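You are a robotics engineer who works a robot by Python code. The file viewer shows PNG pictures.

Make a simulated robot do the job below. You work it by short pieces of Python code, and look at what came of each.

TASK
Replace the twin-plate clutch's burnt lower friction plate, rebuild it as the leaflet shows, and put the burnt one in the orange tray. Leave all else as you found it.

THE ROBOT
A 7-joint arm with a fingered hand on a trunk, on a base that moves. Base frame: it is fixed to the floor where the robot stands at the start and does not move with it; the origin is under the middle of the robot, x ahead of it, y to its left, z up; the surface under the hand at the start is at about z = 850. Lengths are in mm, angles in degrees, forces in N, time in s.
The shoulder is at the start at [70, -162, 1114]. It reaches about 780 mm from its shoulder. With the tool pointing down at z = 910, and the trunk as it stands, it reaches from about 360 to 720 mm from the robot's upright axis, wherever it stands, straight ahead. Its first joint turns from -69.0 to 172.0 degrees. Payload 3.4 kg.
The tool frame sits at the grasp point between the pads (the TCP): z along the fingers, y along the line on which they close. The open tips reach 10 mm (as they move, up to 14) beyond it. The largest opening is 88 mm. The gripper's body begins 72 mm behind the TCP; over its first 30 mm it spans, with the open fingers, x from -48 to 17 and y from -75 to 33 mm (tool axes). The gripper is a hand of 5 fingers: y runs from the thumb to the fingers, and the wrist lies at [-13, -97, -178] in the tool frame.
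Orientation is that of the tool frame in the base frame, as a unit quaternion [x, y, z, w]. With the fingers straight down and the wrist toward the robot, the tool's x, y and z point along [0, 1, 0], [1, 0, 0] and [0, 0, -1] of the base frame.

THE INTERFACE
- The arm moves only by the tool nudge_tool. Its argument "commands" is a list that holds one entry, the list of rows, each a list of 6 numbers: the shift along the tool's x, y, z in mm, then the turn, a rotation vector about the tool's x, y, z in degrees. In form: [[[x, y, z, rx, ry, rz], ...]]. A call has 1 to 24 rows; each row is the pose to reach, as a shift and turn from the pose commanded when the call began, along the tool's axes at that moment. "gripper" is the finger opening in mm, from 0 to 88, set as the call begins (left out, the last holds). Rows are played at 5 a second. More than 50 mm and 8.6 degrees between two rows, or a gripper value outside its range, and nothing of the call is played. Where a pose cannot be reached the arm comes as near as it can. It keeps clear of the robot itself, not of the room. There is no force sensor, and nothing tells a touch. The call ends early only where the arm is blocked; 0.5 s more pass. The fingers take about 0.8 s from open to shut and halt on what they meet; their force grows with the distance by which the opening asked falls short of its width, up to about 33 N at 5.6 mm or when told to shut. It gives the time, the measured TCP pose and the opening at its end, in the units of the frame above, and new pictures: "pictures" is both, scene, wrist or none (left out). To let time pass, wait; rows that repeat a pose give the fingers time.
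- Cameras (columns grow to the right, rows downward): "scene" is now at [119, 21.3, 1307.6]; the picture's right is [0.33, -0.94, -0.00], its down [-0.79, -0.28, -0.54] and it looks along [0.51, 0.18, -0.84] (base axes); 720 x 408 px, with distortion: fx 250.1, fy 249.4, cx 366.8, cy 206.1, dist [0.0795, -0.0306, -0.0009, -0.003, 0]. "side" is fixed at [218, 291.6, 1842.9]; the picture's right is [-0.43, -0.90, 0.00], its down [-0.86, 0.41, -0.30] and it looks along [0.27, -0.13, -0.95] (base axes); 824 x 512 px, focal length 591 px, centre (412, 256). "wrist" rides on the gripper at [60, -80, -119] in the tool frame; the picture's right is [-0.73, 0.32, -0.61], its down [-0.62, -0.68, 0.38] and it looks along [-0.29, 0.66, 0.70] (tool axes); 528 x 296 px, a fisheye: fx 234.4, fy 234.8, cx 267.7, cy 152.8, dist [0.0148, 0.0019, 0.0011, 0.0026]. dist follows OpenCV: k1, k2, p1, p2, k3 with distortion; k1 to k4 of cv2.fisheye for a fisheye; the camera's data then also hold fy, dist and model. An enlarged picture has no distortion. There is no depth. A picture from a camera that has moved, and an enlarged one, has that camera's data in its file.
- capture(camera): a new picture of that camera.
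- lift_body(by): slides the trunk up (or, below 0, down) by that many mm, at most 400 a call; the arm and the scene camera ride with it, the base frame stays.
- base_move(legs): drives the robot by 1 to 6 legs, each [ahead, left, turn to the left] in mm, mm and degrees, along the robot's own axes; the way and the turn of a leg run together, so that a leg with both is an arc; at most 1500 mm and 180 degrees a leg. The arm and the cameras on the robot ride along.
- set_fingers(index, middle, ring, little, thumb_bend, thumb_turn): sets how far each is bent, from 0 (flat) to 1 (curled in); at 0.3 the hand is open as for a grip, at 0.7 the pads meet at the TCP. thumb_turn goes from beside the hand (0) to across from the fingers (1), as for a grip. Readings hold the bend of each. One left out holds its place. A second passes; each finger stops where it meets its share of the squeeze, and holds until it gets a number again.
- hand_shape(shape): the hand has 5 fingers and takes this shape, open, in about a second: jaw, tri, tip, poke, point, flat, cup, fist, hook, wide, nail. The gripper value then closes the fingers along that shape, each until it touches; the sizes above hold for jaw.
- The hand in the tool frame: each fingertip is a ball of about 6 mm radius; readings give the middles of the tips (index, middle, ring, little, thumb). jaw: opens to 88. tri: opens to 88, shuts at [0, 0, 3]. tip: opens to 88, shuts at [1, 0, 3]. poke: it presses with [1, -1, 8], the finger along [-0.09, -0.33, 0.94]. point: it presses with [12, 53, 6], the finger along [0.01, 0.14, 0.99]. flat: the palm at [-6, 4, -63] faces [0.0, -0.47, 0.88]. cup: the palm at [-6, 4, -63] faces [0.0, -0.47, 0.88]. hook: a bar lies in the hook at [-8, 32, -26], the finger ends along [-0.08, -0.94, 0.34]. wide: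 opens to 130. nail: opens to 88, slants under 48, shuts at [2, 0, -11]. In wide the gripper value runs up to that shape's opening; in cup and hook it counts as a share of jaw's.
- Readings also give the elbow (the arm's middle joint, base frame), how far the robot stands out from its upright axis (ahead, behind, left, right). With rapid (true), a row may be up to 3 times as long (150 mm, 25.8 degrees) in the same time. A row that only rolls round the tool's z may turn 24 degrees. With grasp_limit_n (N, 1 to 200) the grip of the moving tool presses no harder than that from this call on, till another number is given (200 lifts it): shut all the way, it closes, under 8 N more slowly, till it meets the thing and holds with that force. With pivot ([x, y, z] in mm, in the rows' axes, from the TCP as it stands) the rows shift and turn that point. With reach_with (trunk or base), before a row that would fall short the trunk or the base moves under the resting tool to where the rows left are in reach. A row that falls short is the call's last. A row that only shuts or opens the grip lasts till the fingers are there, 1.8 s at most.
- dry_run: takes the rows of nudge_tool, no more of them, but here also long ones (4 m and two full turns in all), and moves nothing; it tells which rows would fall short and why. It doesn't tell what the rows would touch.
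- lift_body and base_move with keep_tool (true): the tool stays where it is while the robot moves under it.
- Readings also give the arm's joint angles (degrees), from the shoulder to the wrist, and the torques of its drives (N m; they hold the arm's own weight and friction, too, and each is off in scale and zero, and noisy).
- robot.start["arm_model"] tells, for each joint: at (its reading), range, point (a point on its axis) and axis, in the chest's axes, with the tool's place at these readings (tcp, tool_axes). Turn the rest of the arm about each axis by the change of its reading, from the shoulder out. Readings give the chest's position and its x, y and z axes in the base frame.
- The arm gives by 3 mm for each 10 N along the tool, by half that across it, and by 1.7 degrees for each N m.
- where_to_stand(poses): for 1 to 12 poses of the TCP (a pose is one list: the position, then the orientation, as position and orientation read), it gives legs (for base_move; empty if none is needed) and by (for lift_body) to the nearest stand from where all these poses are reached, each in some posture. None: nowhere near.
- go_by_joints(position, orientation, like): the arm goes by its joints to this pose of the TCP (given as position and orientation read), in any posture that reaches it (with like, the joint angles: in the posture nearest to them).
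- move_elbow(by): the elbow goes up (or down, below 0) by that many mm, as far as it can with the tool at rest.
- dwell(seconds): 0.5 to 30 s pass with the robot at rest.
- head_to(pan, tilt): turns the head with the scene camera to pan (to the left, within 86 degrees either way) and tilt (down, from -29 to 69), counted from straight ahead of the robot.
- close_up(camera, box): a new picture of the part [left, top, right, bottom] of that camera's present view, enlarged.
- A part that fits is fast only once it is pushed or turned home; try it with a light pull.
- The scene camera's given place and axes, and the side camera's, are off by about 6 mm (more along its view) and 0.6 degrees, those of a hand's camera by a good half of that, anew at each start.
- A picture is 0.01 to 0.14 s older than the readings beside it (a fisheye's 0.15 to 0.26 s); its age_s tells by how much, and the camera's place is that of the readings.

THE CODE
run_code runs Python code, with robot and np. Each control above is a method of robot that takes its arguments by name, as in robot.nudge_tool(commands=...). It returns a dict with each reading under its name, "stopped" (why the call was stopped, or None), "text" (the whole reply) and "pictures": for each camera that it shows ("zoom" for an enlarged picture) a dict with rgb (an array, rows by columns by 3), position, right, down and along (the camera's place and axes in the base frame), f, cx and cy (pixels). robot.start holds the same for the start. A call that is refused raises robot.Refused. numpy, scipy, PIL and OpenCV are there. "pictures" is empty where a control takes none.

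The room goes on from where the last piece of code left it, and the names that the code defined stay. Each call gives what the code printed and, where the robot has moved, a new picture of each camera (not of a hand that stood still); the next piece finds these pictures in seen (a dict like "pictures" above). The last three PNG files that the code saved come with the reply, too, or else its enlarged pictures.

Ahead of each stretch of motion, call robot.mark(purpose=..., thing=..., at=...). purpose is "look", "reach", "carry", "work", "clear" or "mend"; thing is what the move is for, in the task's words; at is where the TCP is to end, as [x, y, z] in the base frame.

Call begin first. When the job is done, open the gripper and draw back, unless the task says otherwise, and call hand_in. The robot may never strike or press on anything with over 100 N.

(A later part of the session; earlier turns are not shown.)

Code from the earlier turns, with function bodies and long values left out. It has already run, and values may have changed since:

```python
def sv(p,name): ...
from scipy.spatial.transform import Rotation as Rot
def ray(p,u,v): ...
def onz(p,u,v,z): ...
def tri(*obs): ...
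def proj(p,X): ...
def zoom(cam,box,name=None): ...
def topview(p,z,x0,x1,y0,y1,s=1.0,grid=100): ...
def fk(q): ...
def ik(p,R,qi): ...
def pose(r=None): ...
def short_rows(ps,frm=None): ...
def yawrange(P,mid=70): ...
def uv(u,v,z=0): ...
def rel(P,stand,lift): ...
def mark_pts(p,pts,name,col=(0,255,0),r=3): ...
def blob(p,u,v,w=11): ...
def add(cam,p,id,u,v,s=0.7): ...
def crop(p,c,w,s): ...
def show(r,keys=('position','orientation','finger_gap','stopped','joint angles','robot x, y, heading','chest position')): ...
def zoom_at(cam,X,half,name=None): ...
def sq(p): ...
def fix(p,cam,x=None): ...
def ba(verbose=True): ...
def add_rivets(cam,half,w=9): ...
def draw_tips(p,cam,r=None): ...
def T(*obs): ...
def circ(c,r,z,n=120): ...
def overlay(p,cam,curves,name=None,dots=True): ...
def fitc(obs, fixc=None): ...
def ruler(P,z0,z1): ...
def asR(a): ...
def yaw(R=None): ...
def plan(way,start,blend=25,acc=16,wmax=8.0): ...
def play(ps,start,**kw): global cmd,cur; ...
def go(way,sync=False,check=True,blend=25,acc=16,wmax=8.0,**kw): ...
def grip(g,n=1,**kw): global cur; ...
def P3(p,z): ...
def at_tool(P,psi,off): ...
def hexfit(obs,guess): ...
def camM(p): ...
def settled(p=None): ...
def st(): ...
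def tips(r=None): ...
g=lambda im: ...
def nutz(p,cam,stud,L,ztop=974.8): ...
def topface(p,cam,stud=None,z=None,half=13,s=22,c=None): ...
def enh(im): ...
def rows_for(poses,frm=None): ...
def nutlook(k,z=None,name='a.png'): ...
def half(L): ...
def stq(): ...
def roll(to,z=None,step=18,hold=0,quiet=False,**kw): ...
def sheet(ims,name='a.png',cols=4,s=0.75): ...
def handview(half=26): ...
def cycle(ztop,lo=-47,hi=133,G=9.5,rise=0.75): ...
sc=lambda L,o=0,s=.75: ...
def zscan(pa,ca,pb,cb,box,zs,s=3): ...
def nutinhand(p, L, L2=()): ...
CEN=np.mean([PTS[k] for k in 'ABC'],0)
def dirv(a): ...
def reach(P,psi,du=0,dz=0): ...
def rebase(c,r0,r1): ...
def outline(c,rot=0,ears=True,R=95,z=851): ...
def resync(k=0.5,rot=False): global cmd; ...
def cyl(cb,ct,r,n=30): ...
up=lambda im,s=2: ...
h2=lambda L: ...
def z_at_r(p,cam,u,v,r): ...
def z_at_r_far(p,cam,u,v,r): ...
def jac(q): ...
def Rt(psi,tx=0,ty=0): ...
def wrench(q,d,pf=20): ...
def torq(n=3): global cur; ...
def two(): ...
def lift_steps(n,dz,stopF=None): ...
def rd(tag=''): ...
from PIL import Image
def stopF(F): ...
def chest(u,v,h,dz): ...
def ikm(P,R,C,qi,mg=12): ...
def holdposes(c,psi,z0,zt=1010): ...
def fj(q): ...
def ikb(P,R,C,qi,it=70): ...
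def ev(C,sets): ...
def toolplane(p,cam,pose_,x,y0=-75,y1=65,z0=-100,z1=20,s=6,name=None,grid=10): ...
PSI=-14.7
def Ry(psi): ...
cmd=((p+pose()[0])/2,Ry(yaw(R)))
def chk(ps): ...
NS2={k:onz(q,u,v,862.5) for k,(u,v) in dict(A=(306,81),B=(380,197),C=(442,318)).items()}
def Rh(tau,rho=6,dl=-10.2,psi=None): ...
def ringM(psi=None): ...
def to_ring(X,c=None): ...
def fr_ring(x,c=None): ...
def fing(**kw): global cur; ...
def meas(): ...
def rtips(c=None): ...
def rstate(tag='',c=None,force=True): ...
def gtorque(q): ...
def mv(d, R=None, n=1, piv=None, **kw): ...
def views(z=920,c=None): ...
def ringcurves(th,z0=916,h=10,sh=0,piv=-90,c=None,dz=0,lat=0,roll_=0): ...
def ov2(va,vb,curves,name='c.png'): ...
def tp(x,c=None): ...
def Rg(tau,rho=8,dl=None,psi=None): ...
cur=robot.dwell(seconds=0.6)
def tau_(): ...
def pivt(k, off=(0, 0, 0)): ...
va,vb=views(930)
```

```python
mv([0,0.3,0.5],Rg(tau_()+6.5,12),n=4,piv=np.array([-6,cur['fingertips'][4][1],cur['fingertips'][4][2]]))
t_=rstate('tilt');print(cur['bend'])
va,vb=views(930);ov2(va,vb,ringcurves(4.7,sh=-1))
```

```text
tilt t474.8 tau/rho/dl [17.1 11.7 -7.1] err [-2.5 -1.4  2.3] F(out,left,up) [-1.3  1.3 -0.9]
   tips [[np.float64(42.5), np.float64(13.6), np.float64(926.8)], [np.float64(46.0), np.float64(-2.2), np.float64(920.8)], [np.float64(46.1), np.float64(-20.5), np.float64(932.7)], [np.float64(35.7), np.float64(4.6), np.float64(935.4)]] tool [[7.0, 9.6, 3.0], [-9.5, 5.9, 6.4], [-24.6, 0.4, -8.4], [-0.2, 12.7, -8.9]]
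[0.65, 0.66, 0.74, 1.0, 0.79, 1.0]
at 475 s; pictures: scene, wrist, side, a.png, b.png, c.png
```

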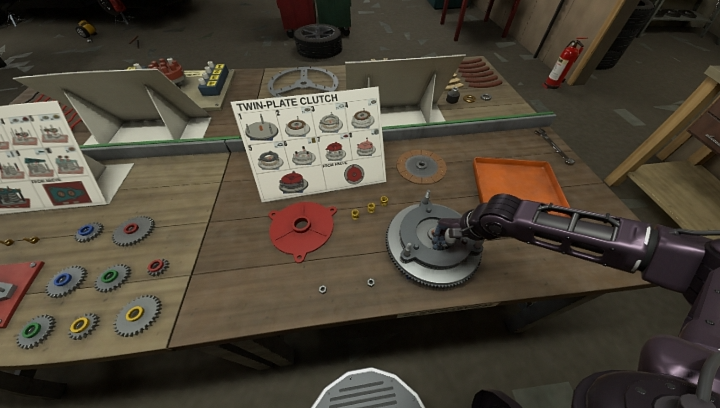

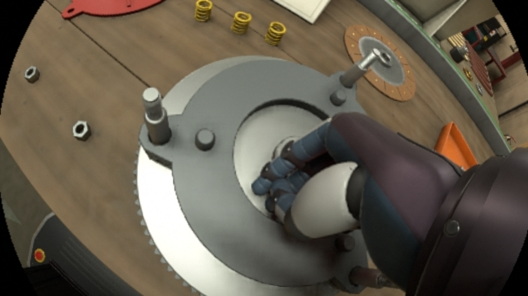

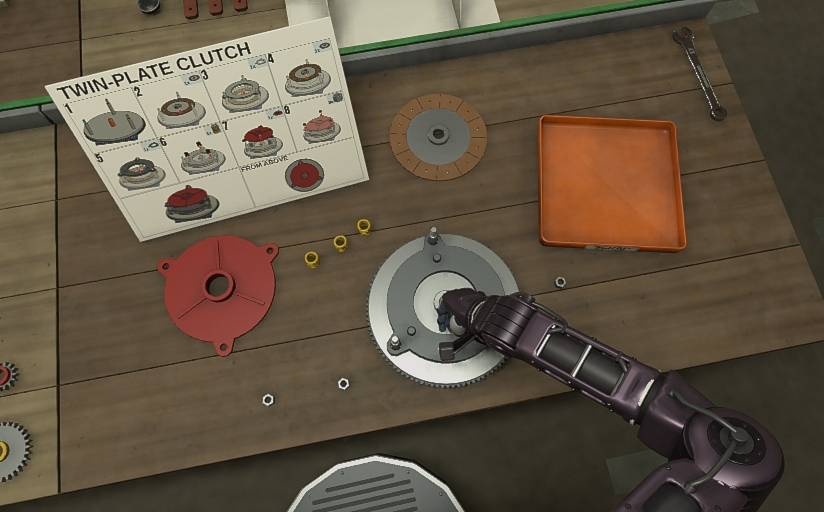

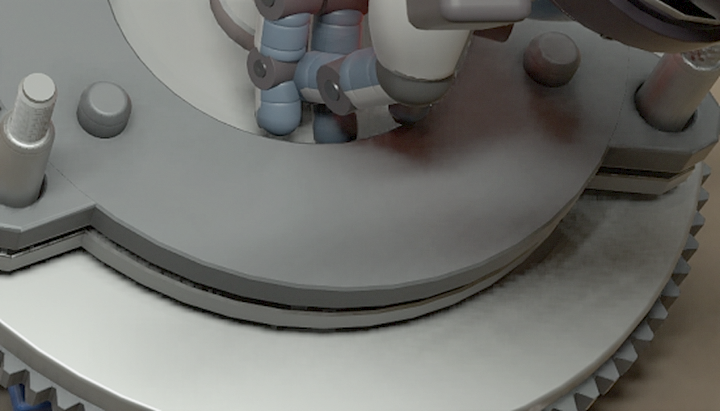

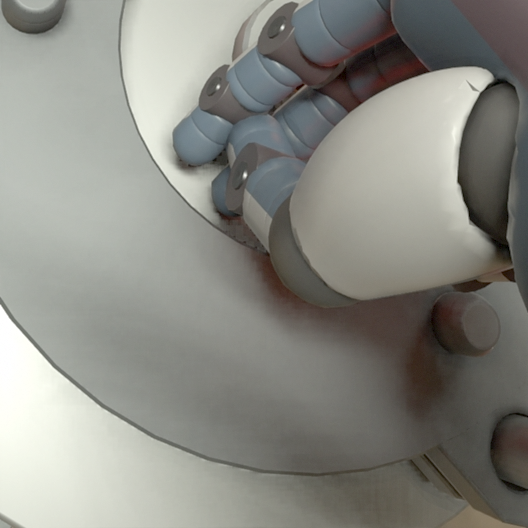

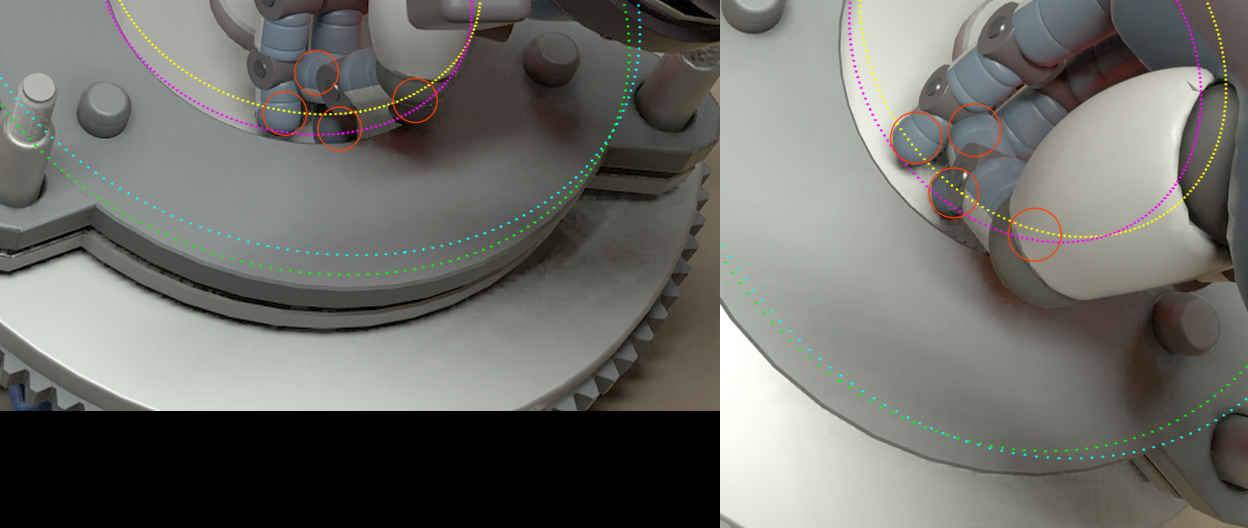

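```python
zs=zoom_at('side',P3(NS2['A'],862),14);zc=zoom_at('scene',P3(NS2['A'],860),8)
ims=[]
for p_,cam in((zs,'side'),(zc,'scene')):
    im=g(topview(fix(p_,cam),862.5,NS2['A'][0]-16,NS2['A'][0]+16,NS2['A'][1]-16,NS2['A'][1]+16,14,0));ims.append(im)
Image.fromarray(np.hstack(ims)).save('a.png')
zs=zoom_at('side',P3((699.9,8),856),60);Image.fromarray(g(topview(fix(zs,'side'),855.5,600,800,-92,108,3,0))).save('b.png')
```

```text
at 475 s; pictures: a.png, b.png
```

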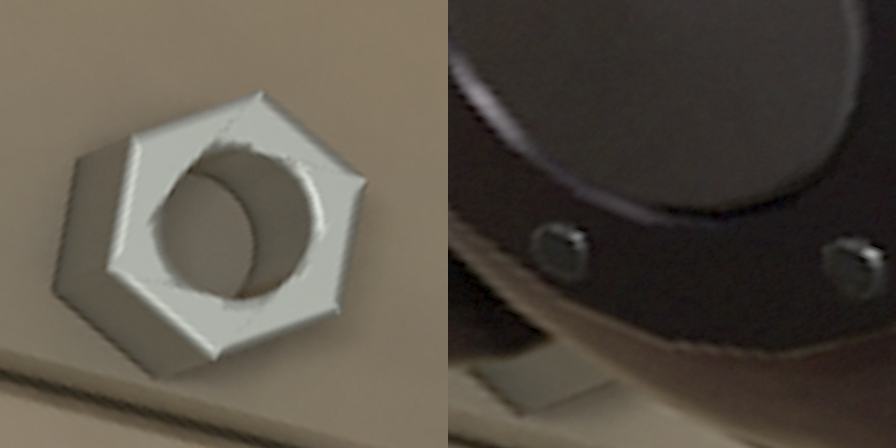

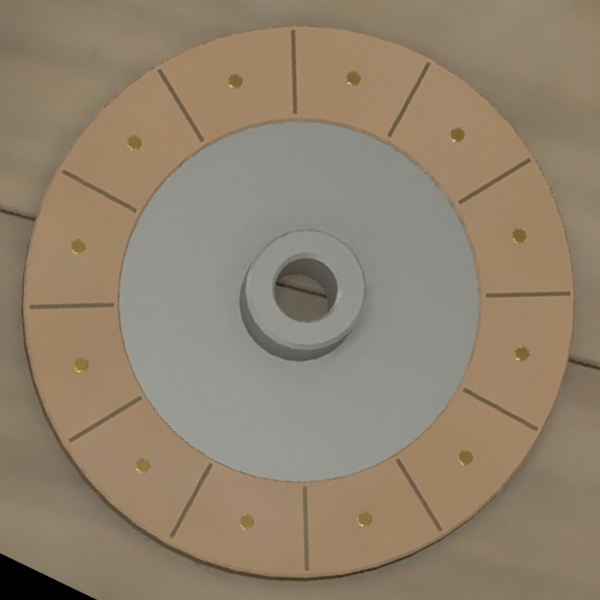

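```python
NA=np.array([351.9,-53.7,0])
robot.mark(purpose='reach',thing='third nut (as a prop under the pressure ring)',at=[351.9,-53.7,863])
print(chk([(P3(NA,1000),Ry(19.3)),(P3(NA,863),Ry(19.3))]))
go([(cmd[0]+[-1,0,30],cmd[1],15,15),(P3(cmd[0],1012),Rt(5,5),40,40),(P3(NA,1012),19.3,45,50),(P3(NA,915),19.3,35)])
cur=robot.hand_shape(shape='tip');print(cur['fingertips'],cur['bend'])
resync(0.7)
go([(P3(NA,872),19.3,15)],gripper=27,grasp_limit_n=6)
resync(0.7)
go([(P3(NA,863),19.3,8)])
print(cur['fingertips'])
b=handview(30);Image.fromarray(g(b['rgb'])).save('b.png')
```

```text
ok
t 478.3 tcp [354.86 -52.08 915.11] yaw 19.2 tilt [ 0.02 -0.02] err [2.96 1.62 0.11] (end [ 1.6  2.  -0.1] ) gap 0.1 q [45.8, 68.7, -72.1, 60.1, 128.1, -40.4, -69.6] tq [8.14, 7.52, 4.62, 0.01, 0.32, 0.15, 0.04]
[[1.5, 46.6, 3.3], [-7.2, -5.4, -40.0], [-19.8, -6.5, -43.8], [-29.5, -7.2, -53.3], [1.1, -46.8, 2.5]] [0.32, 0.93, 0.93, 0.97, 0.34, 1.0]
t 480.8 tcp [352.97 -54.89 872.64] yaw 19.2 tilt [-0.04 -0.06] err [ 1.07 -1.19  0.64] (end [-0.7 -0.5  1.1] ) gap 29.0 q [40.9, 62.2, -68.4, 49.7, 131.9, -41.3, -78.5] tq [8.36, 8.89, 3.93, -0.16, 0.33, 0.16, 0.05]
t 481.6 tcp [351.53 -52.53 862.81] yaw 19.3 tilt [0.03 0.04] err [-0.37  1.17 -0.19] (end [-0.8  0.2 -0.9] ) gap 28.7 q [39.9, 60.5, -67.4, 46.7, 132.6, -41.9, -80.7] tq [7.69, 8.07, 4.23, -0.01, 0.43, 0.1, 0.01]
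[[0.1, 19.4, 2.9], [-7.0, -3.1, -40.0], [-21.5, -6.0, -45.8], [-29.9, -6.8, -51.8], [-0.2, -19.7, 1.8]]
at 482 s; pictures: scene, wrist, side, b.png
```

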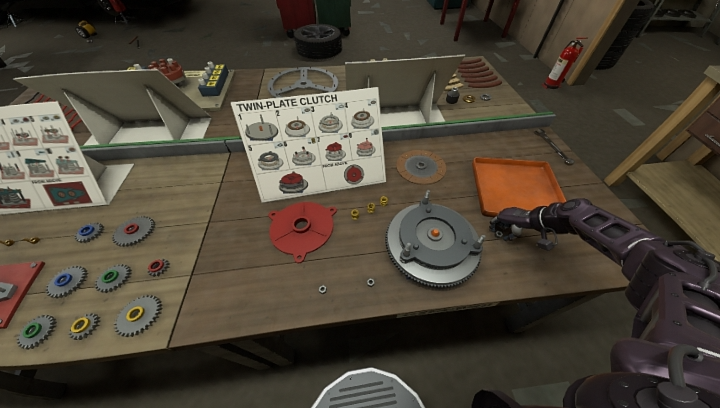

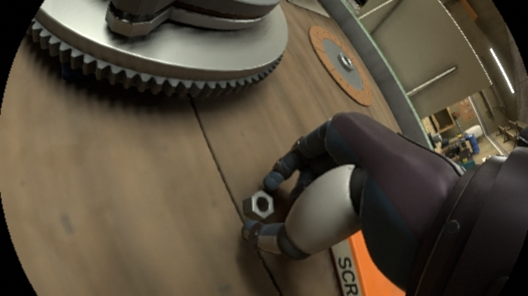

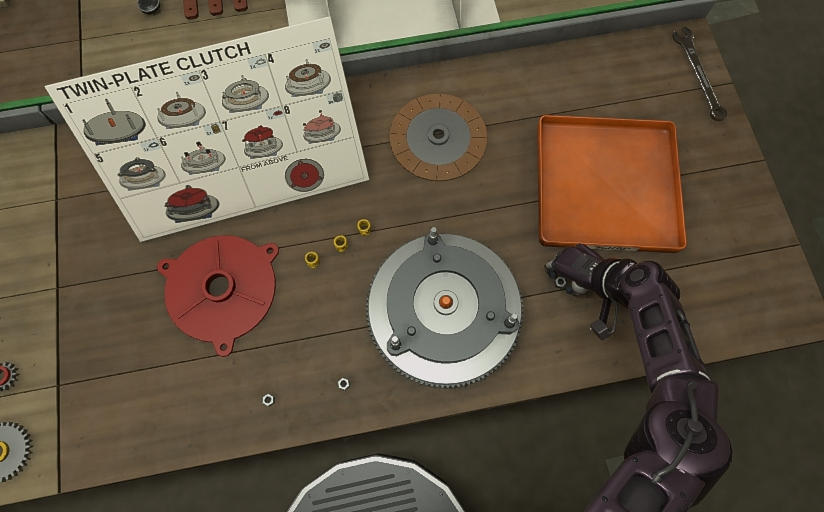

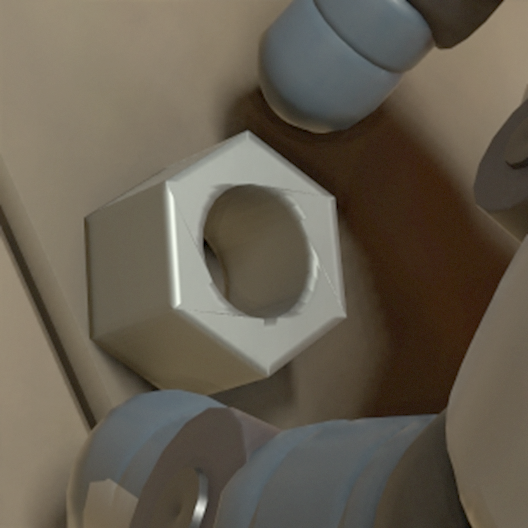

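```python
print(nutinhand(b,[(248,131),(335,197),(346,316),(269,373),(176,307),(168,181)],[(86,218),(91,338)]))
grip(10.5,3,grasp_limit_n=6)
b=handview(30);Image.fromarray(g(b['rgb'])).save('a.png')
assert 9<cur['finger_gap']<19
PSI0=-14.7;PSI=-20.7
NP=fr_ring([36.0,17,0]);print(NP,np.linalg.norm(NP[:2]-CEN[:2]))
robot.mark(purpose='carry',thing='third nut (as a prop under the pressure ring)',at=[float(NP[0]),float(NP[1]),927])
go([(P3(NA,1010),19.3,35,45),(P3(NP,1010),49.5,40,40),(P3(NP,945),49.5,25)])
b=handview(30);Image.fromarray(g(b['rgb'])).save('b.png')
zoom_at('scene',P3(NP,930),16,'c.png');
```

```text
(array([-0.75,  0.2 ,  3.31, -0.05]), np.float64(0.10327743104276088))
t 483.4 tcp [351.21 -52.65 862.81] yaw 19.3 tilt [ 0.02 -0.02] err [-0.69  1.05 -0.19] (end [-1.   0.1 -0.9] ) gap 14.0 q [39.9, 60.5, -67.4, 46.8, 132.6, -41.8, -80.6] tq [7.97, 8.07, 4.21, -0.19, 0.43, 0.05, -0.01]
tips [[0.5, 12.0, 2.7], [-7.5, -2.8, -46.3], [-21.2, -5.7, -51.8], [-30.0, -6.6, -57.4], [0.6, -14.0, 1.2]]
[366.48 178.36   0.  ] 39.81205847478875
t 486.6 tcp [363.51 177.65 945.77] yaw 49.5 tilt [ 0.22 -0.2 ] err [-2.97 -0.71  0.77] (end [-2.98 -0.16 -0.4 ] ) gap 14.3 q [53.7, 68.6, -81.4, 103.5, 95.4, -37.3, -41.5] tq [7.65, 4.9, 5.33, 1.17, 0.22, 0.41, 0.0]
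at 487 s; pictures: scene, wrist, side, a.png, b.png, c.png
```

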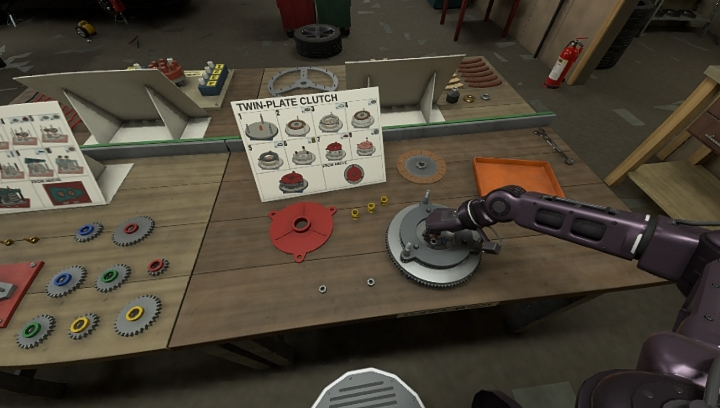

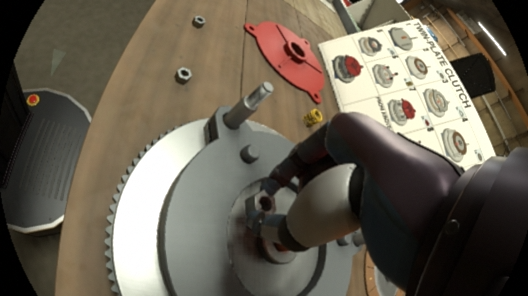

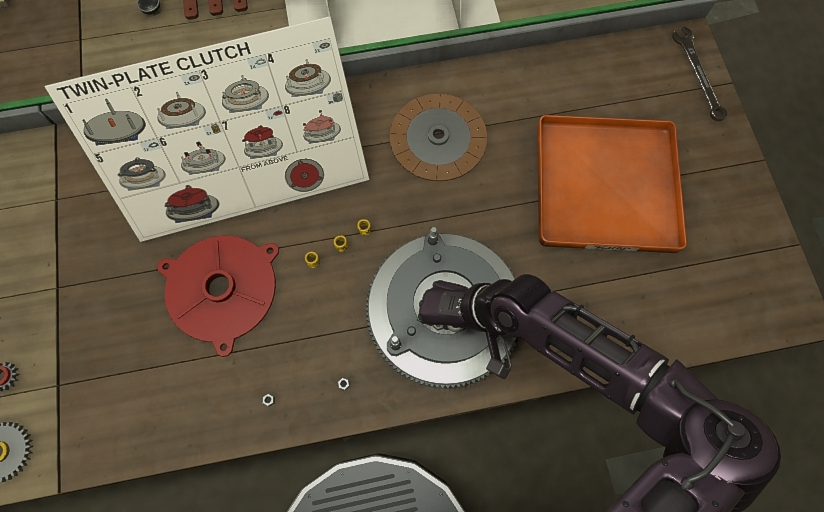

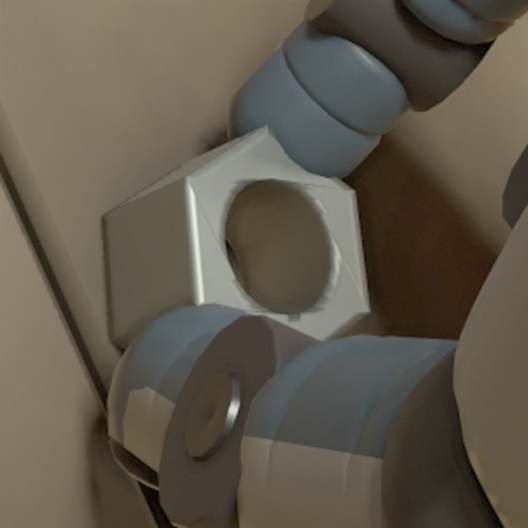

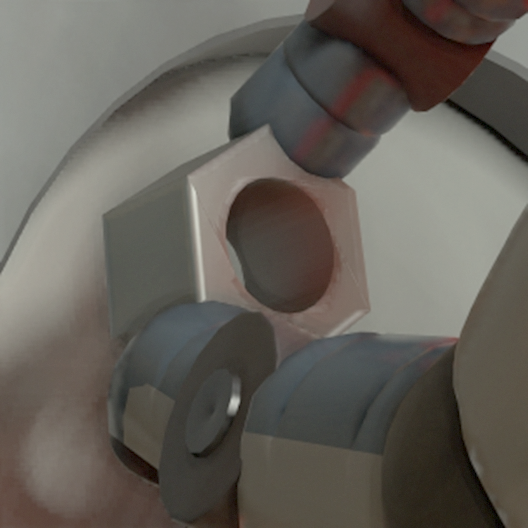

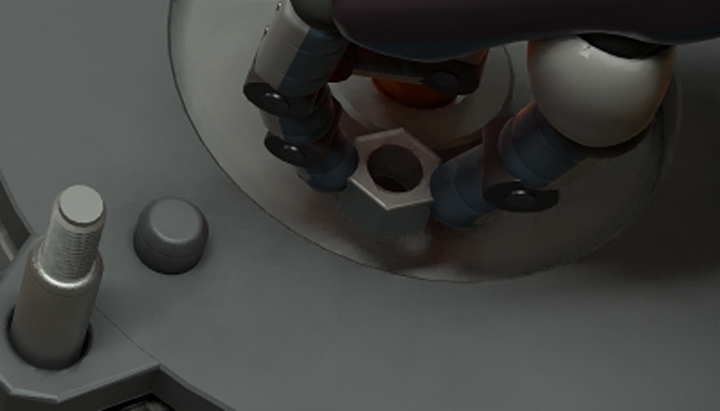

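```python
resync(0.8)
go([(P3(NP,932),49.5,10)])
resync(0.6)
go([(P3(NP,926.6),49.5,5)])
zoom_at('scene',P3(NP,925),14,'a.png')
robot.mark(purpose='clear',thing='third nut (as a prop under the pressure ring)',at=[float(NP[0]),float(NP[1]),960])
grip(22,2)
b=handview(30);Image.fromarray(g(b['rgb'])).save('b.png')
go([(P3(NP,962),49.5,20)])
zc=zoom_at('scene',P3(NP,925),14,'c.png')
```

```text
t 487.4 tcp [365.03 176.95 930.16] yaw 49.4 tilt [ 0.17 -0.29] err [-1.45 -1.41 -1.84] (end [-0.78 -1.86 -1.  ] ) gap 14.3 q [52.2, 67.3, -81.6, 101.4, 95.8, -36.0, -43.2] tq [7.27, 4.13, 5.26, 0.98, 0.28, 0.4, -0.04]
t 488.0 tcp [367.08 179.33 927.87] yaw 49.5 tilt [ 0.15 -0.18] err [0.61 0.98 1.27] (end [-0.38 -1.46  0.4 ] ) gap 14.3 q [51.9, 66.7, -81.7, 100.7, 95.6, -35.7, -43.4] tq [7.52, 4.28, 5.53, 0.77, 0.33, 0.33, -0.01]
t 489.6 tcp [367.12 179.33 928.2 ] yaw 49.5 tilt [ 0.17 -0.18] err [0.64 0.97 1.6 ] (end [-0.38 -1.36  0.6 ] ) gap 21.5 q [51.9, 66.7, -81.7, 100.7, 95.6, -35.7, -43.4] tq [7.96, 4.7, 5.25, 1.05, 0.29, 0.31, 0.0]
tips [[0.0, 17.3, 2.6], [-6.4, -3.9, -42.4], [-21.3, -6.0, -47.9], [-30.1, -6.5, -53.1], [0.6, -16.8, 2.0]]
t 490.7 tcp [368.02 177.74 961.84] yaw 49.4 tilt [ 0.17 -0.3 ] err [ 1.54 -0.62 -0.16] (end [ 0.52  0.14 -0.5 ] ) gap 21.5 q [54.9, 69.3, -79.8, 105.0, 95.1, -39.7, -39.5] tq [7.92, 4.35, 5.45, 0.64, 0.34, 0.35, -0.09]
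at 491 s; pictures: scene, wrist, side, a.png, b.png, c.png
```

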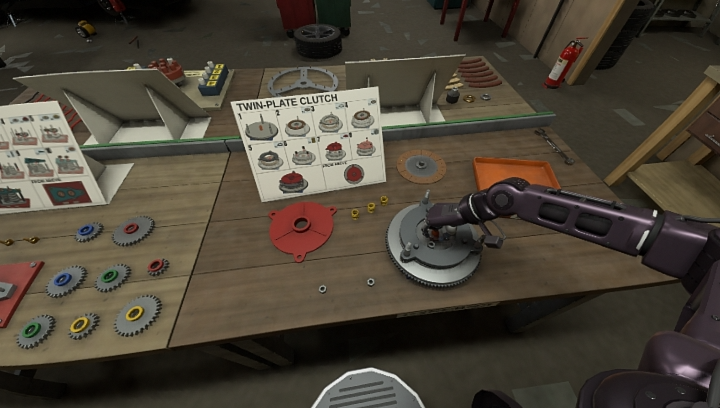

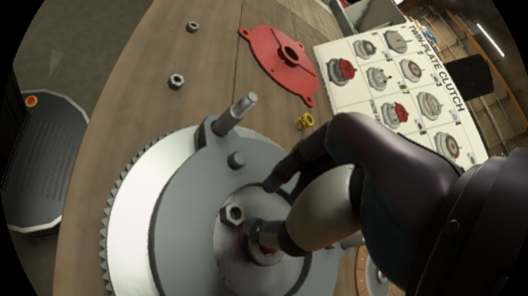

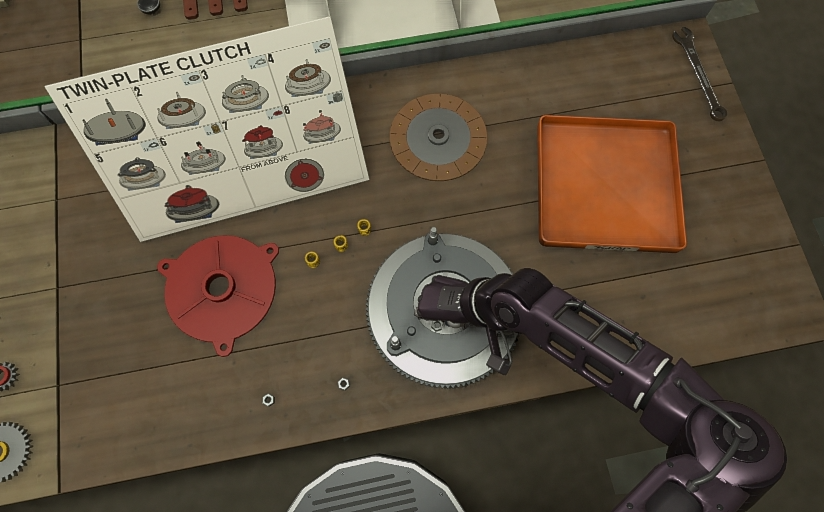

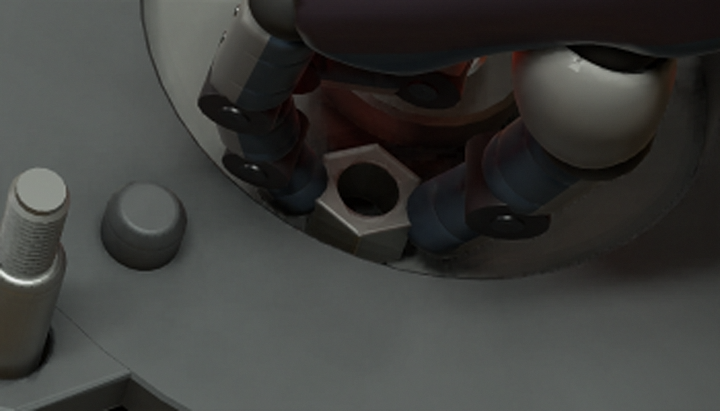

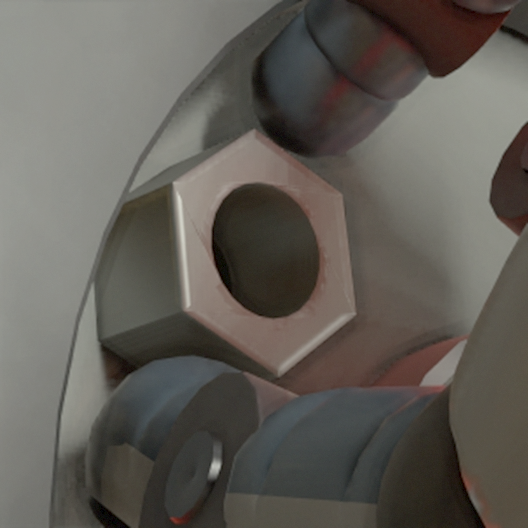

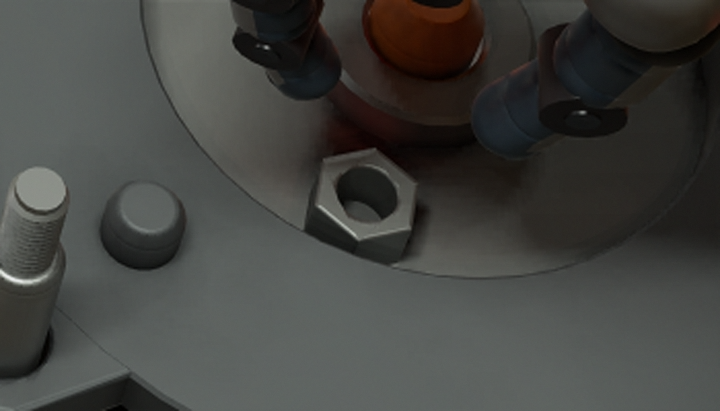

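```python
NP2=onz(fix(zc,'scene'),366,193,926.5);print(NP2,to_ring(NP2))
Rp=Rh(-5,-7);Pm=fr_ring([43,-1,921.8])-Rp@np.array([-9.3,18,3.2])
for nm,x in(('tcp',[0,0,0]),('index',[5,43,3.7]),('thumb closed',[0,-36,3]),('thumb open',[0,-48,1.3]),('mid closed',[-9.3,13,3.2])): print(nm,to_ring(Pm+Rp@np.array(x)))
robot.mark(purpose='reach',thing='pressure ring',at=[float(x) for x in Pm])
go([(P3(cmd[0],985),Ry(35),20,20),(Pm+[0,0,62],Rp,30,15),(Pm+[0,0,28],Rp,20)],grasp_limit_n=200)
fing(index=0.36,middle=0.59,ring=1.0,little=1.0,thumb_bend=0.32,thumb_turn=1.0)
cur=robot.dwell(seconds=1.2);t_=rstate('hover',force=False);print(cur['bend'])
va,vb=views(930)
```

```text
[367.09 179.42 926.5 ] [ 35.8   18.21 926.5 ]
tcp [ 62.5    5.31 922.55]
index [ 20.77  17.3  920.98]
thumb closed [ 97.61  -1.38 917.27]
thumb open [109.54  -3.28 918.18]
mid closed [ 47.91  -1.88 921.48]
t 493.6 tcp [339.63 175.72 951.27] yaw -10.4 tilt [ 2.17 -8.48] err [ 2.08 -1.07  0.72] (end [ 1.35 -0.19  0.85] ) gap 21.5 q [37.7, 67.9, -75.6, 129.8, 10.2, -66.8, 72.4] tq [5.86, 5.01, 4.67, 1.89, -0.36, 0.1, -0.05]
494.9 bend [0.36, 0.74, 1.0, 1.0, 0.33, 0.98] tips [[4.3, 43.4, 2.1], [-8.4, 7.3, -10.8], [-20.2, -7.8, -52.0], [-0.5, -48.7, 2.2]] None
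hover t496.1 tau/rho/dl [ -5.1  -7.2 -10.3] err [-1.8  0.   1. ]
   tips [[np.float64(18.6), np.float64(17.0), np.float64(951.7)], [np.float64(41.8), np.float64(-0.5), np.float64(951.0)], [np.float64(69.5), np.float64(-9.2), np.float64(1005.2)], [np.float64(108.5), np.float64(-2.8), np.float64(945.8)]] tool [[4.3, 43.4, 2.1], [-8.8, 17.5, 2.9], [-20.2, -7.8, -52.0], [0.9, -48.8, 2.5]]
[0.36, 0.59, 1.0, 1.0, 0.33, 0.98]
at 496 s; pictures: scene, wrist, side, a.png, b.png
```

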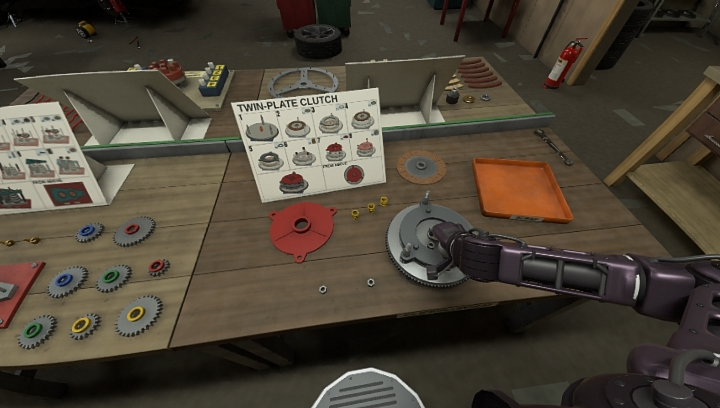

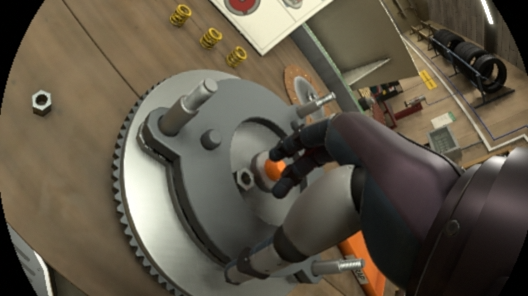

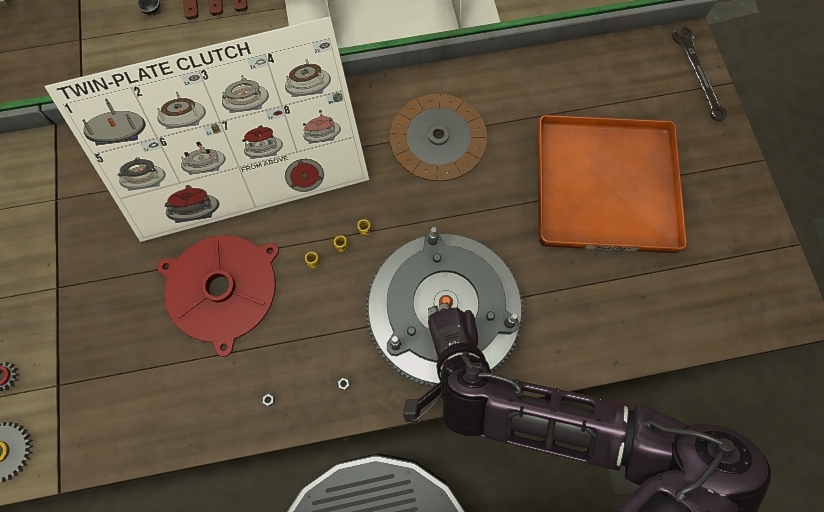

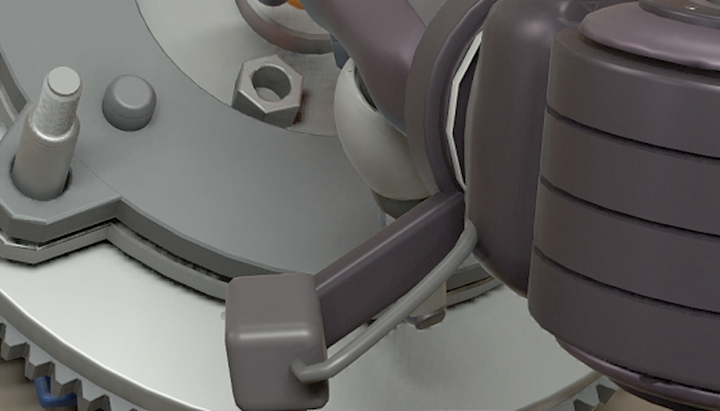

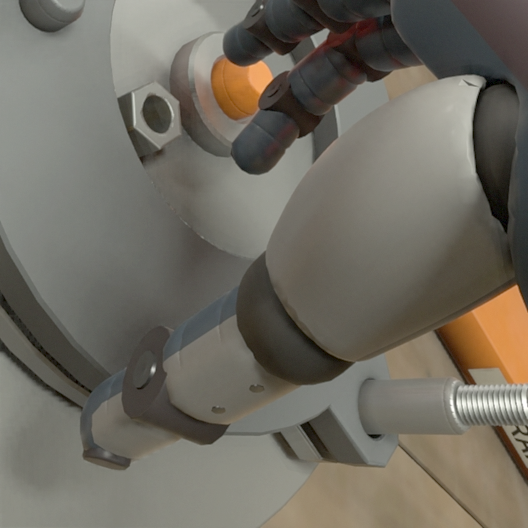

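```python
print(chk([(cmd[0]-[0,0,28],Rh(-5,-8)),(cmd[0]-[0,0,14],Rh(0,-8)),(cmd[0]-[0,0,14],Rh(0,-14)),(cmd[0]-[0,0,14],Rh(0,-19))]))
t_=rtips();mv([20.5-t_[0,0],19.3-t_[0,1],931-t_[0,2]],Rh(-5,-8.5),n=4,piv=[4.3,43.4,2.8])
t_=rstate('near',force=False)
va,vb=views(925);ov2(va,vb,ringcurves(0))
```

```text
ok
near t497.4 tau/rho/dl [ -5.1  -8.7 -10.1] err [0.6 0.2 1.1]
   tips [[np.float64(22.9), np.float64(19.3), np.float64(931.1)], [np.float64(46.2), np.float64(2.0), np.float64(930.9)], [np.float64(74.0), np.float64(-5.2), np.float64(985.3)], [np.float64(112.9), np.float64(-0.0), np.float64(925.7)]] tool [[4.3, 43.4, 2.1], [-8.8, 17.5, 2.9], [-20.2, -7.8, -52.0], [0.9, -48.8, 2.5]]
at 497 s; pictures: scene, wrist, side, a.png, b.png, c.png
```

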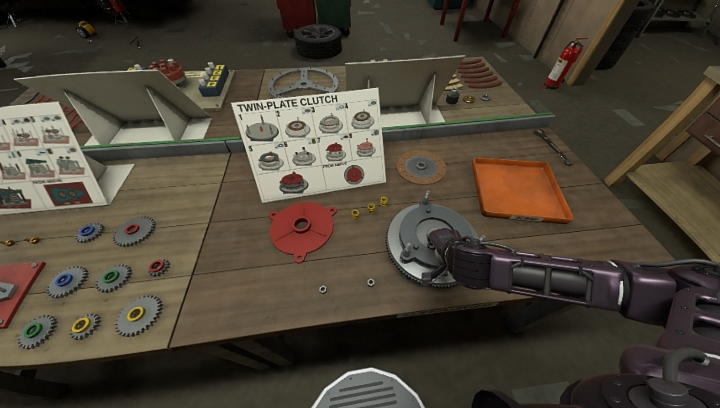

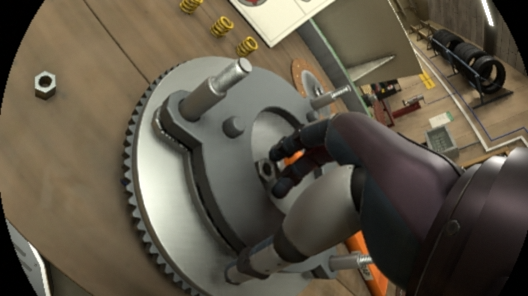

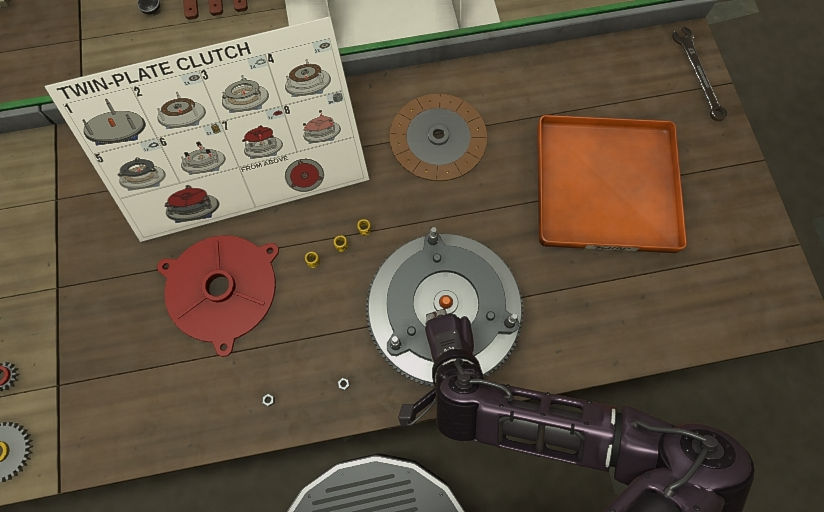

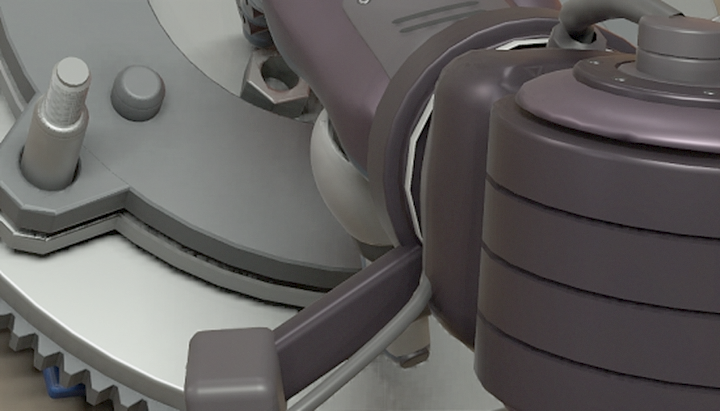

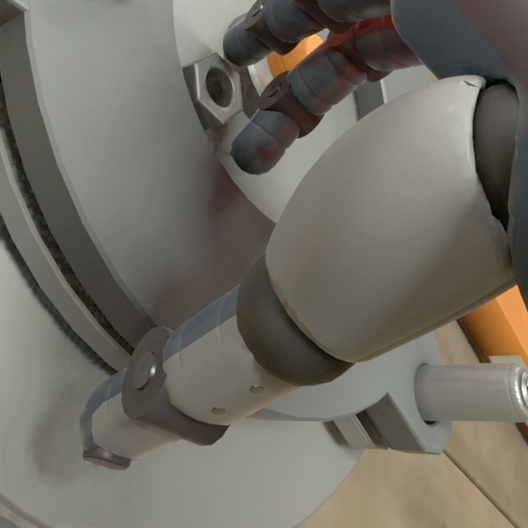

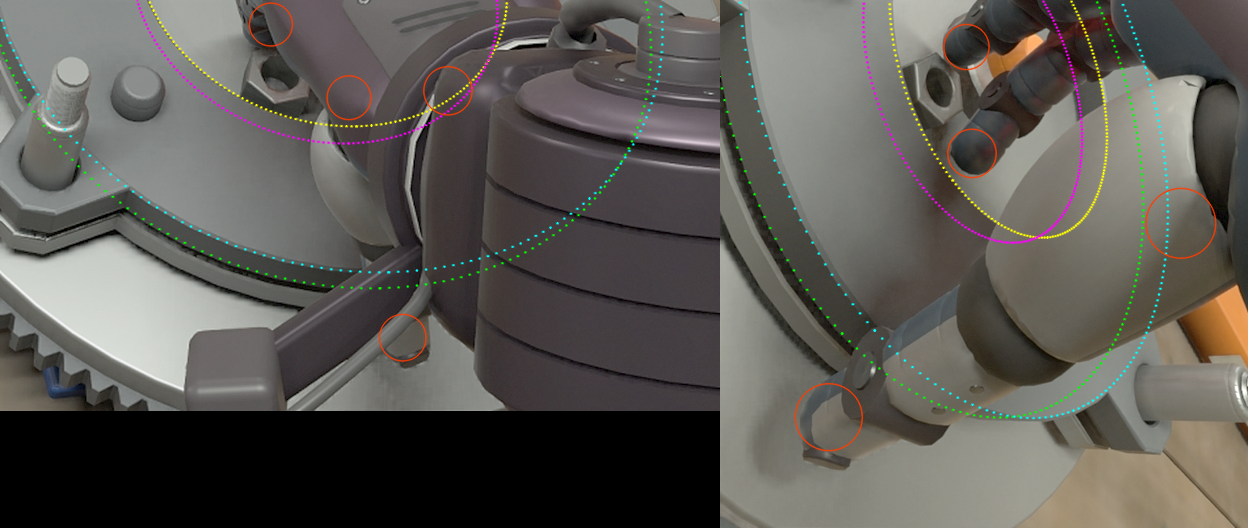

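```python
mv([-2.6,0,-2],n=1);mv([0,0,-7.5],n=2)
t_=rstate('down',force=False);TB=torq(2);E0=(meas()[0]-cmd[0])@ringM()
assert t_[1,2]<923 and t_[1,0]<46
fing(middle=0.9,thumb_bend=0.8)
cur=robot.dwell(seconds=0.6);t_=rstate('pinch');print(cur['bend'])
va,vb=views(922);ov2(va,vb,ringcurves(0,sh=-0.5))
```

```text
down t498.7 tau/rho/dl [ -5.1  -8.7 -10.2] err [-0.5  0.7  1. ]
   tips [[np.float64(19.2), np.float64(19.9), np.float64(921.6)], [np.float64(42.5), np.float64(2.5), np.float64(921.4)], [np.float64(70.3), np.float64(-4.7), np.float64(975.8)], [np.float64(109.2), np.float64(0.4), np.float64(916.1)]] tool [[4.3, 43.4, 2.1], [-8.8, 17.5, 2.9], [-20.2, -7.8, -52.0], [0.9, -48.8, 2.5]]
500.5 bend [0.35, 0.6, 1.0, 1.0, 0.36, 1.0] tips [[3.7, 44.4, 3.2], [-13.0, 17.5, 3.5], [-20.2, -7.8, -52.0], [-5.6, -31.1, 4.1]] None
pinch t501.2 tau/rho/dl [ -4.7  -8.4 -10.2] err [5.3 3.5 0.4] F(out,left,up) [-10.3  -5.3   3.1]
   tips [[np.float64(25.0), np.float64(22.0), np.float64(920.2)], [np.float64(49.1), np.float64(0.4), np.float64(921.3)], [np.float64(75.7), np.float64(-2.2), np.float64(975.1)], [np.float64(96.6), np.float64(-0.4), np.float64(916.5)]] tool [[3.7, 43.3, 2.8], [-13.5, 15.9, 2.9], [-20.2, -7.8, -52.0], [-5.7, -31.2, 3.8]]
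[0.36, 0.6, 1.0, 1.0, 0.36, 1.0]
at 501 s; pictures: scene, wrist, side, a.png, b.png, c.png
```

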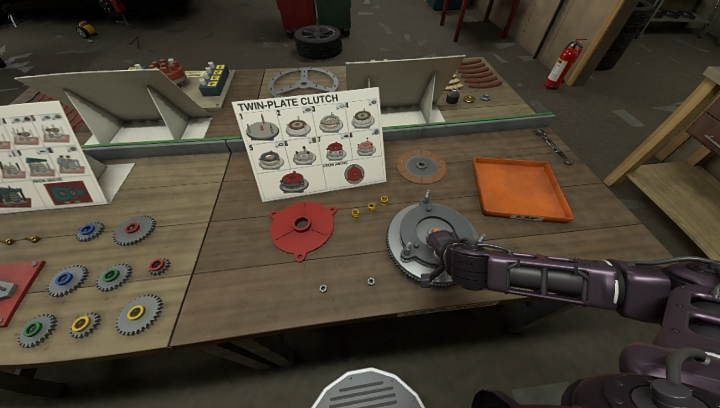

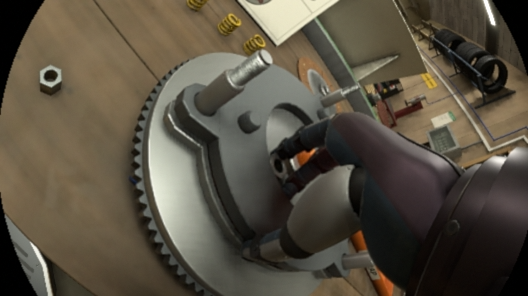

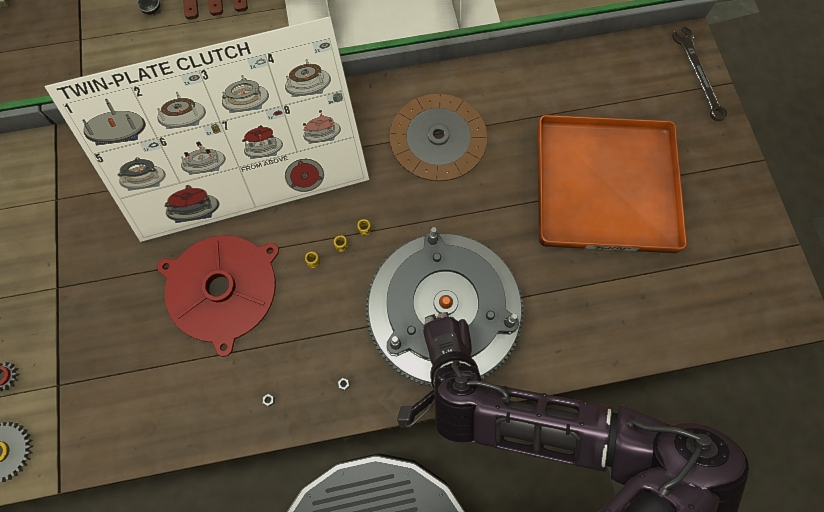

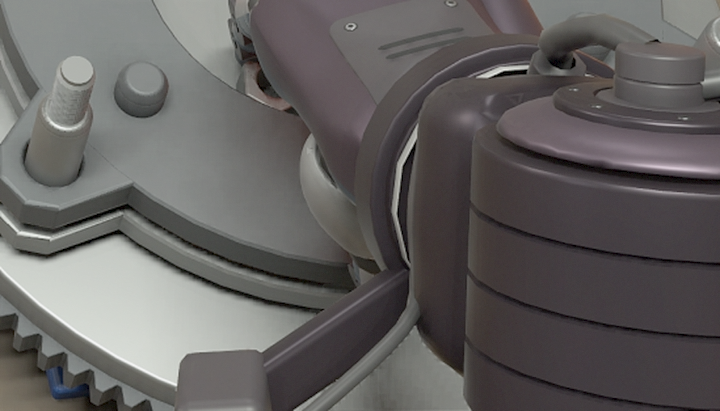

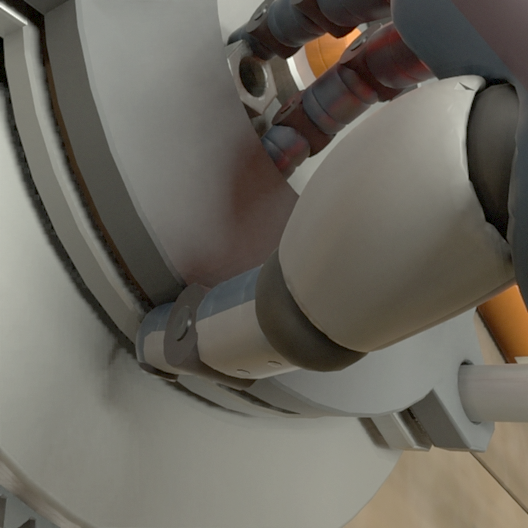

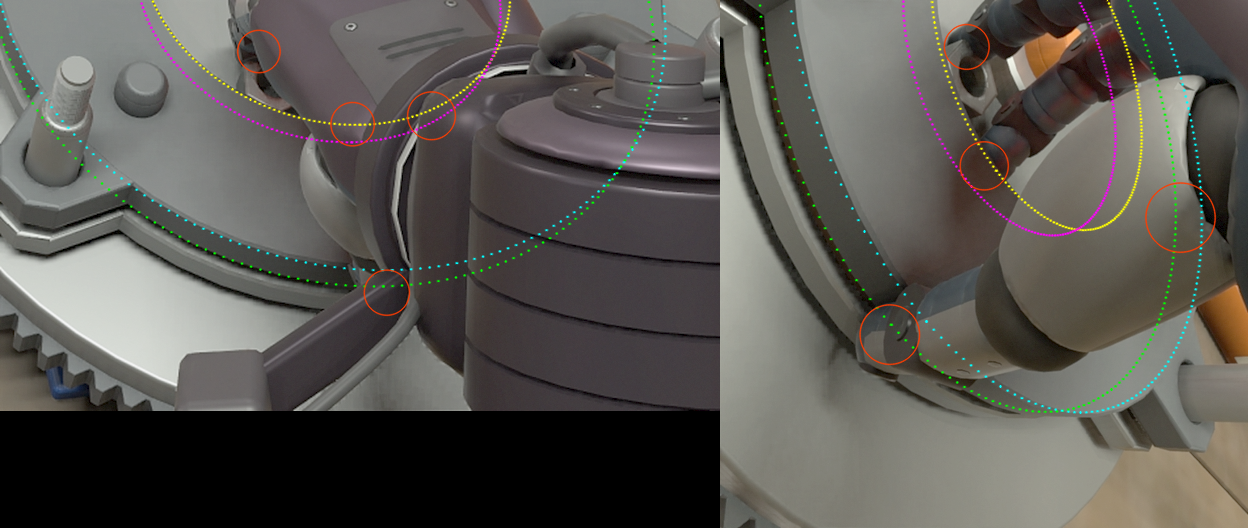

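```python
robot.mark(purpose='work',thing='pressure ring: raise its near side and push the nut under it',at=[float(x) for x in cmd[0]+[0,0,18]])
mv([-4,-3.5,0],n=2)
mv([0,0,4],Rh(-5+2.4,-8.5),n=4,piv=tp([-90,0,916]))
t_=rstate('half');print(cur['bend'])
def nview(name='b.png'):
    b=zoom('wrist',[255,135,305,185]);Image.fromarray(g(b['rgb'])).save(name);return b
va,vb=views(925);ov2(va,vb,ringcurves(2.4,sh=-1));nview('a.png');
```

```text
half t503.0 tau/rho/dl [ -1.9  -8.4 -10. ] err [ 7.4  4.4 -5.6] F(out,left,up) [-15.9  -7.   15.7]
   tips [[np.float64(24.2), np.float64(19.0), np.float64(920.5)], [np.float64(47.4), np.float64(-2.2), np.float64(924.5)], [np.float64(70.9), np.float64(-4.9), np.float64(979.6)], [np.float64(96.1), np.float64(-1.7), np.float64(921.8)]] tool [[4.0, 41.9, 4.5], [-13.3, 15.4, 2.9], [-20.2, -7.8, -52.0], [-4.3, -32.5, 3.9]]
[0.37, 0.61, 1.0, 1.0, 0.36, 1.0]
at 503 s; pictures: scene, wrist, side, b.png, c.png, a.png
```

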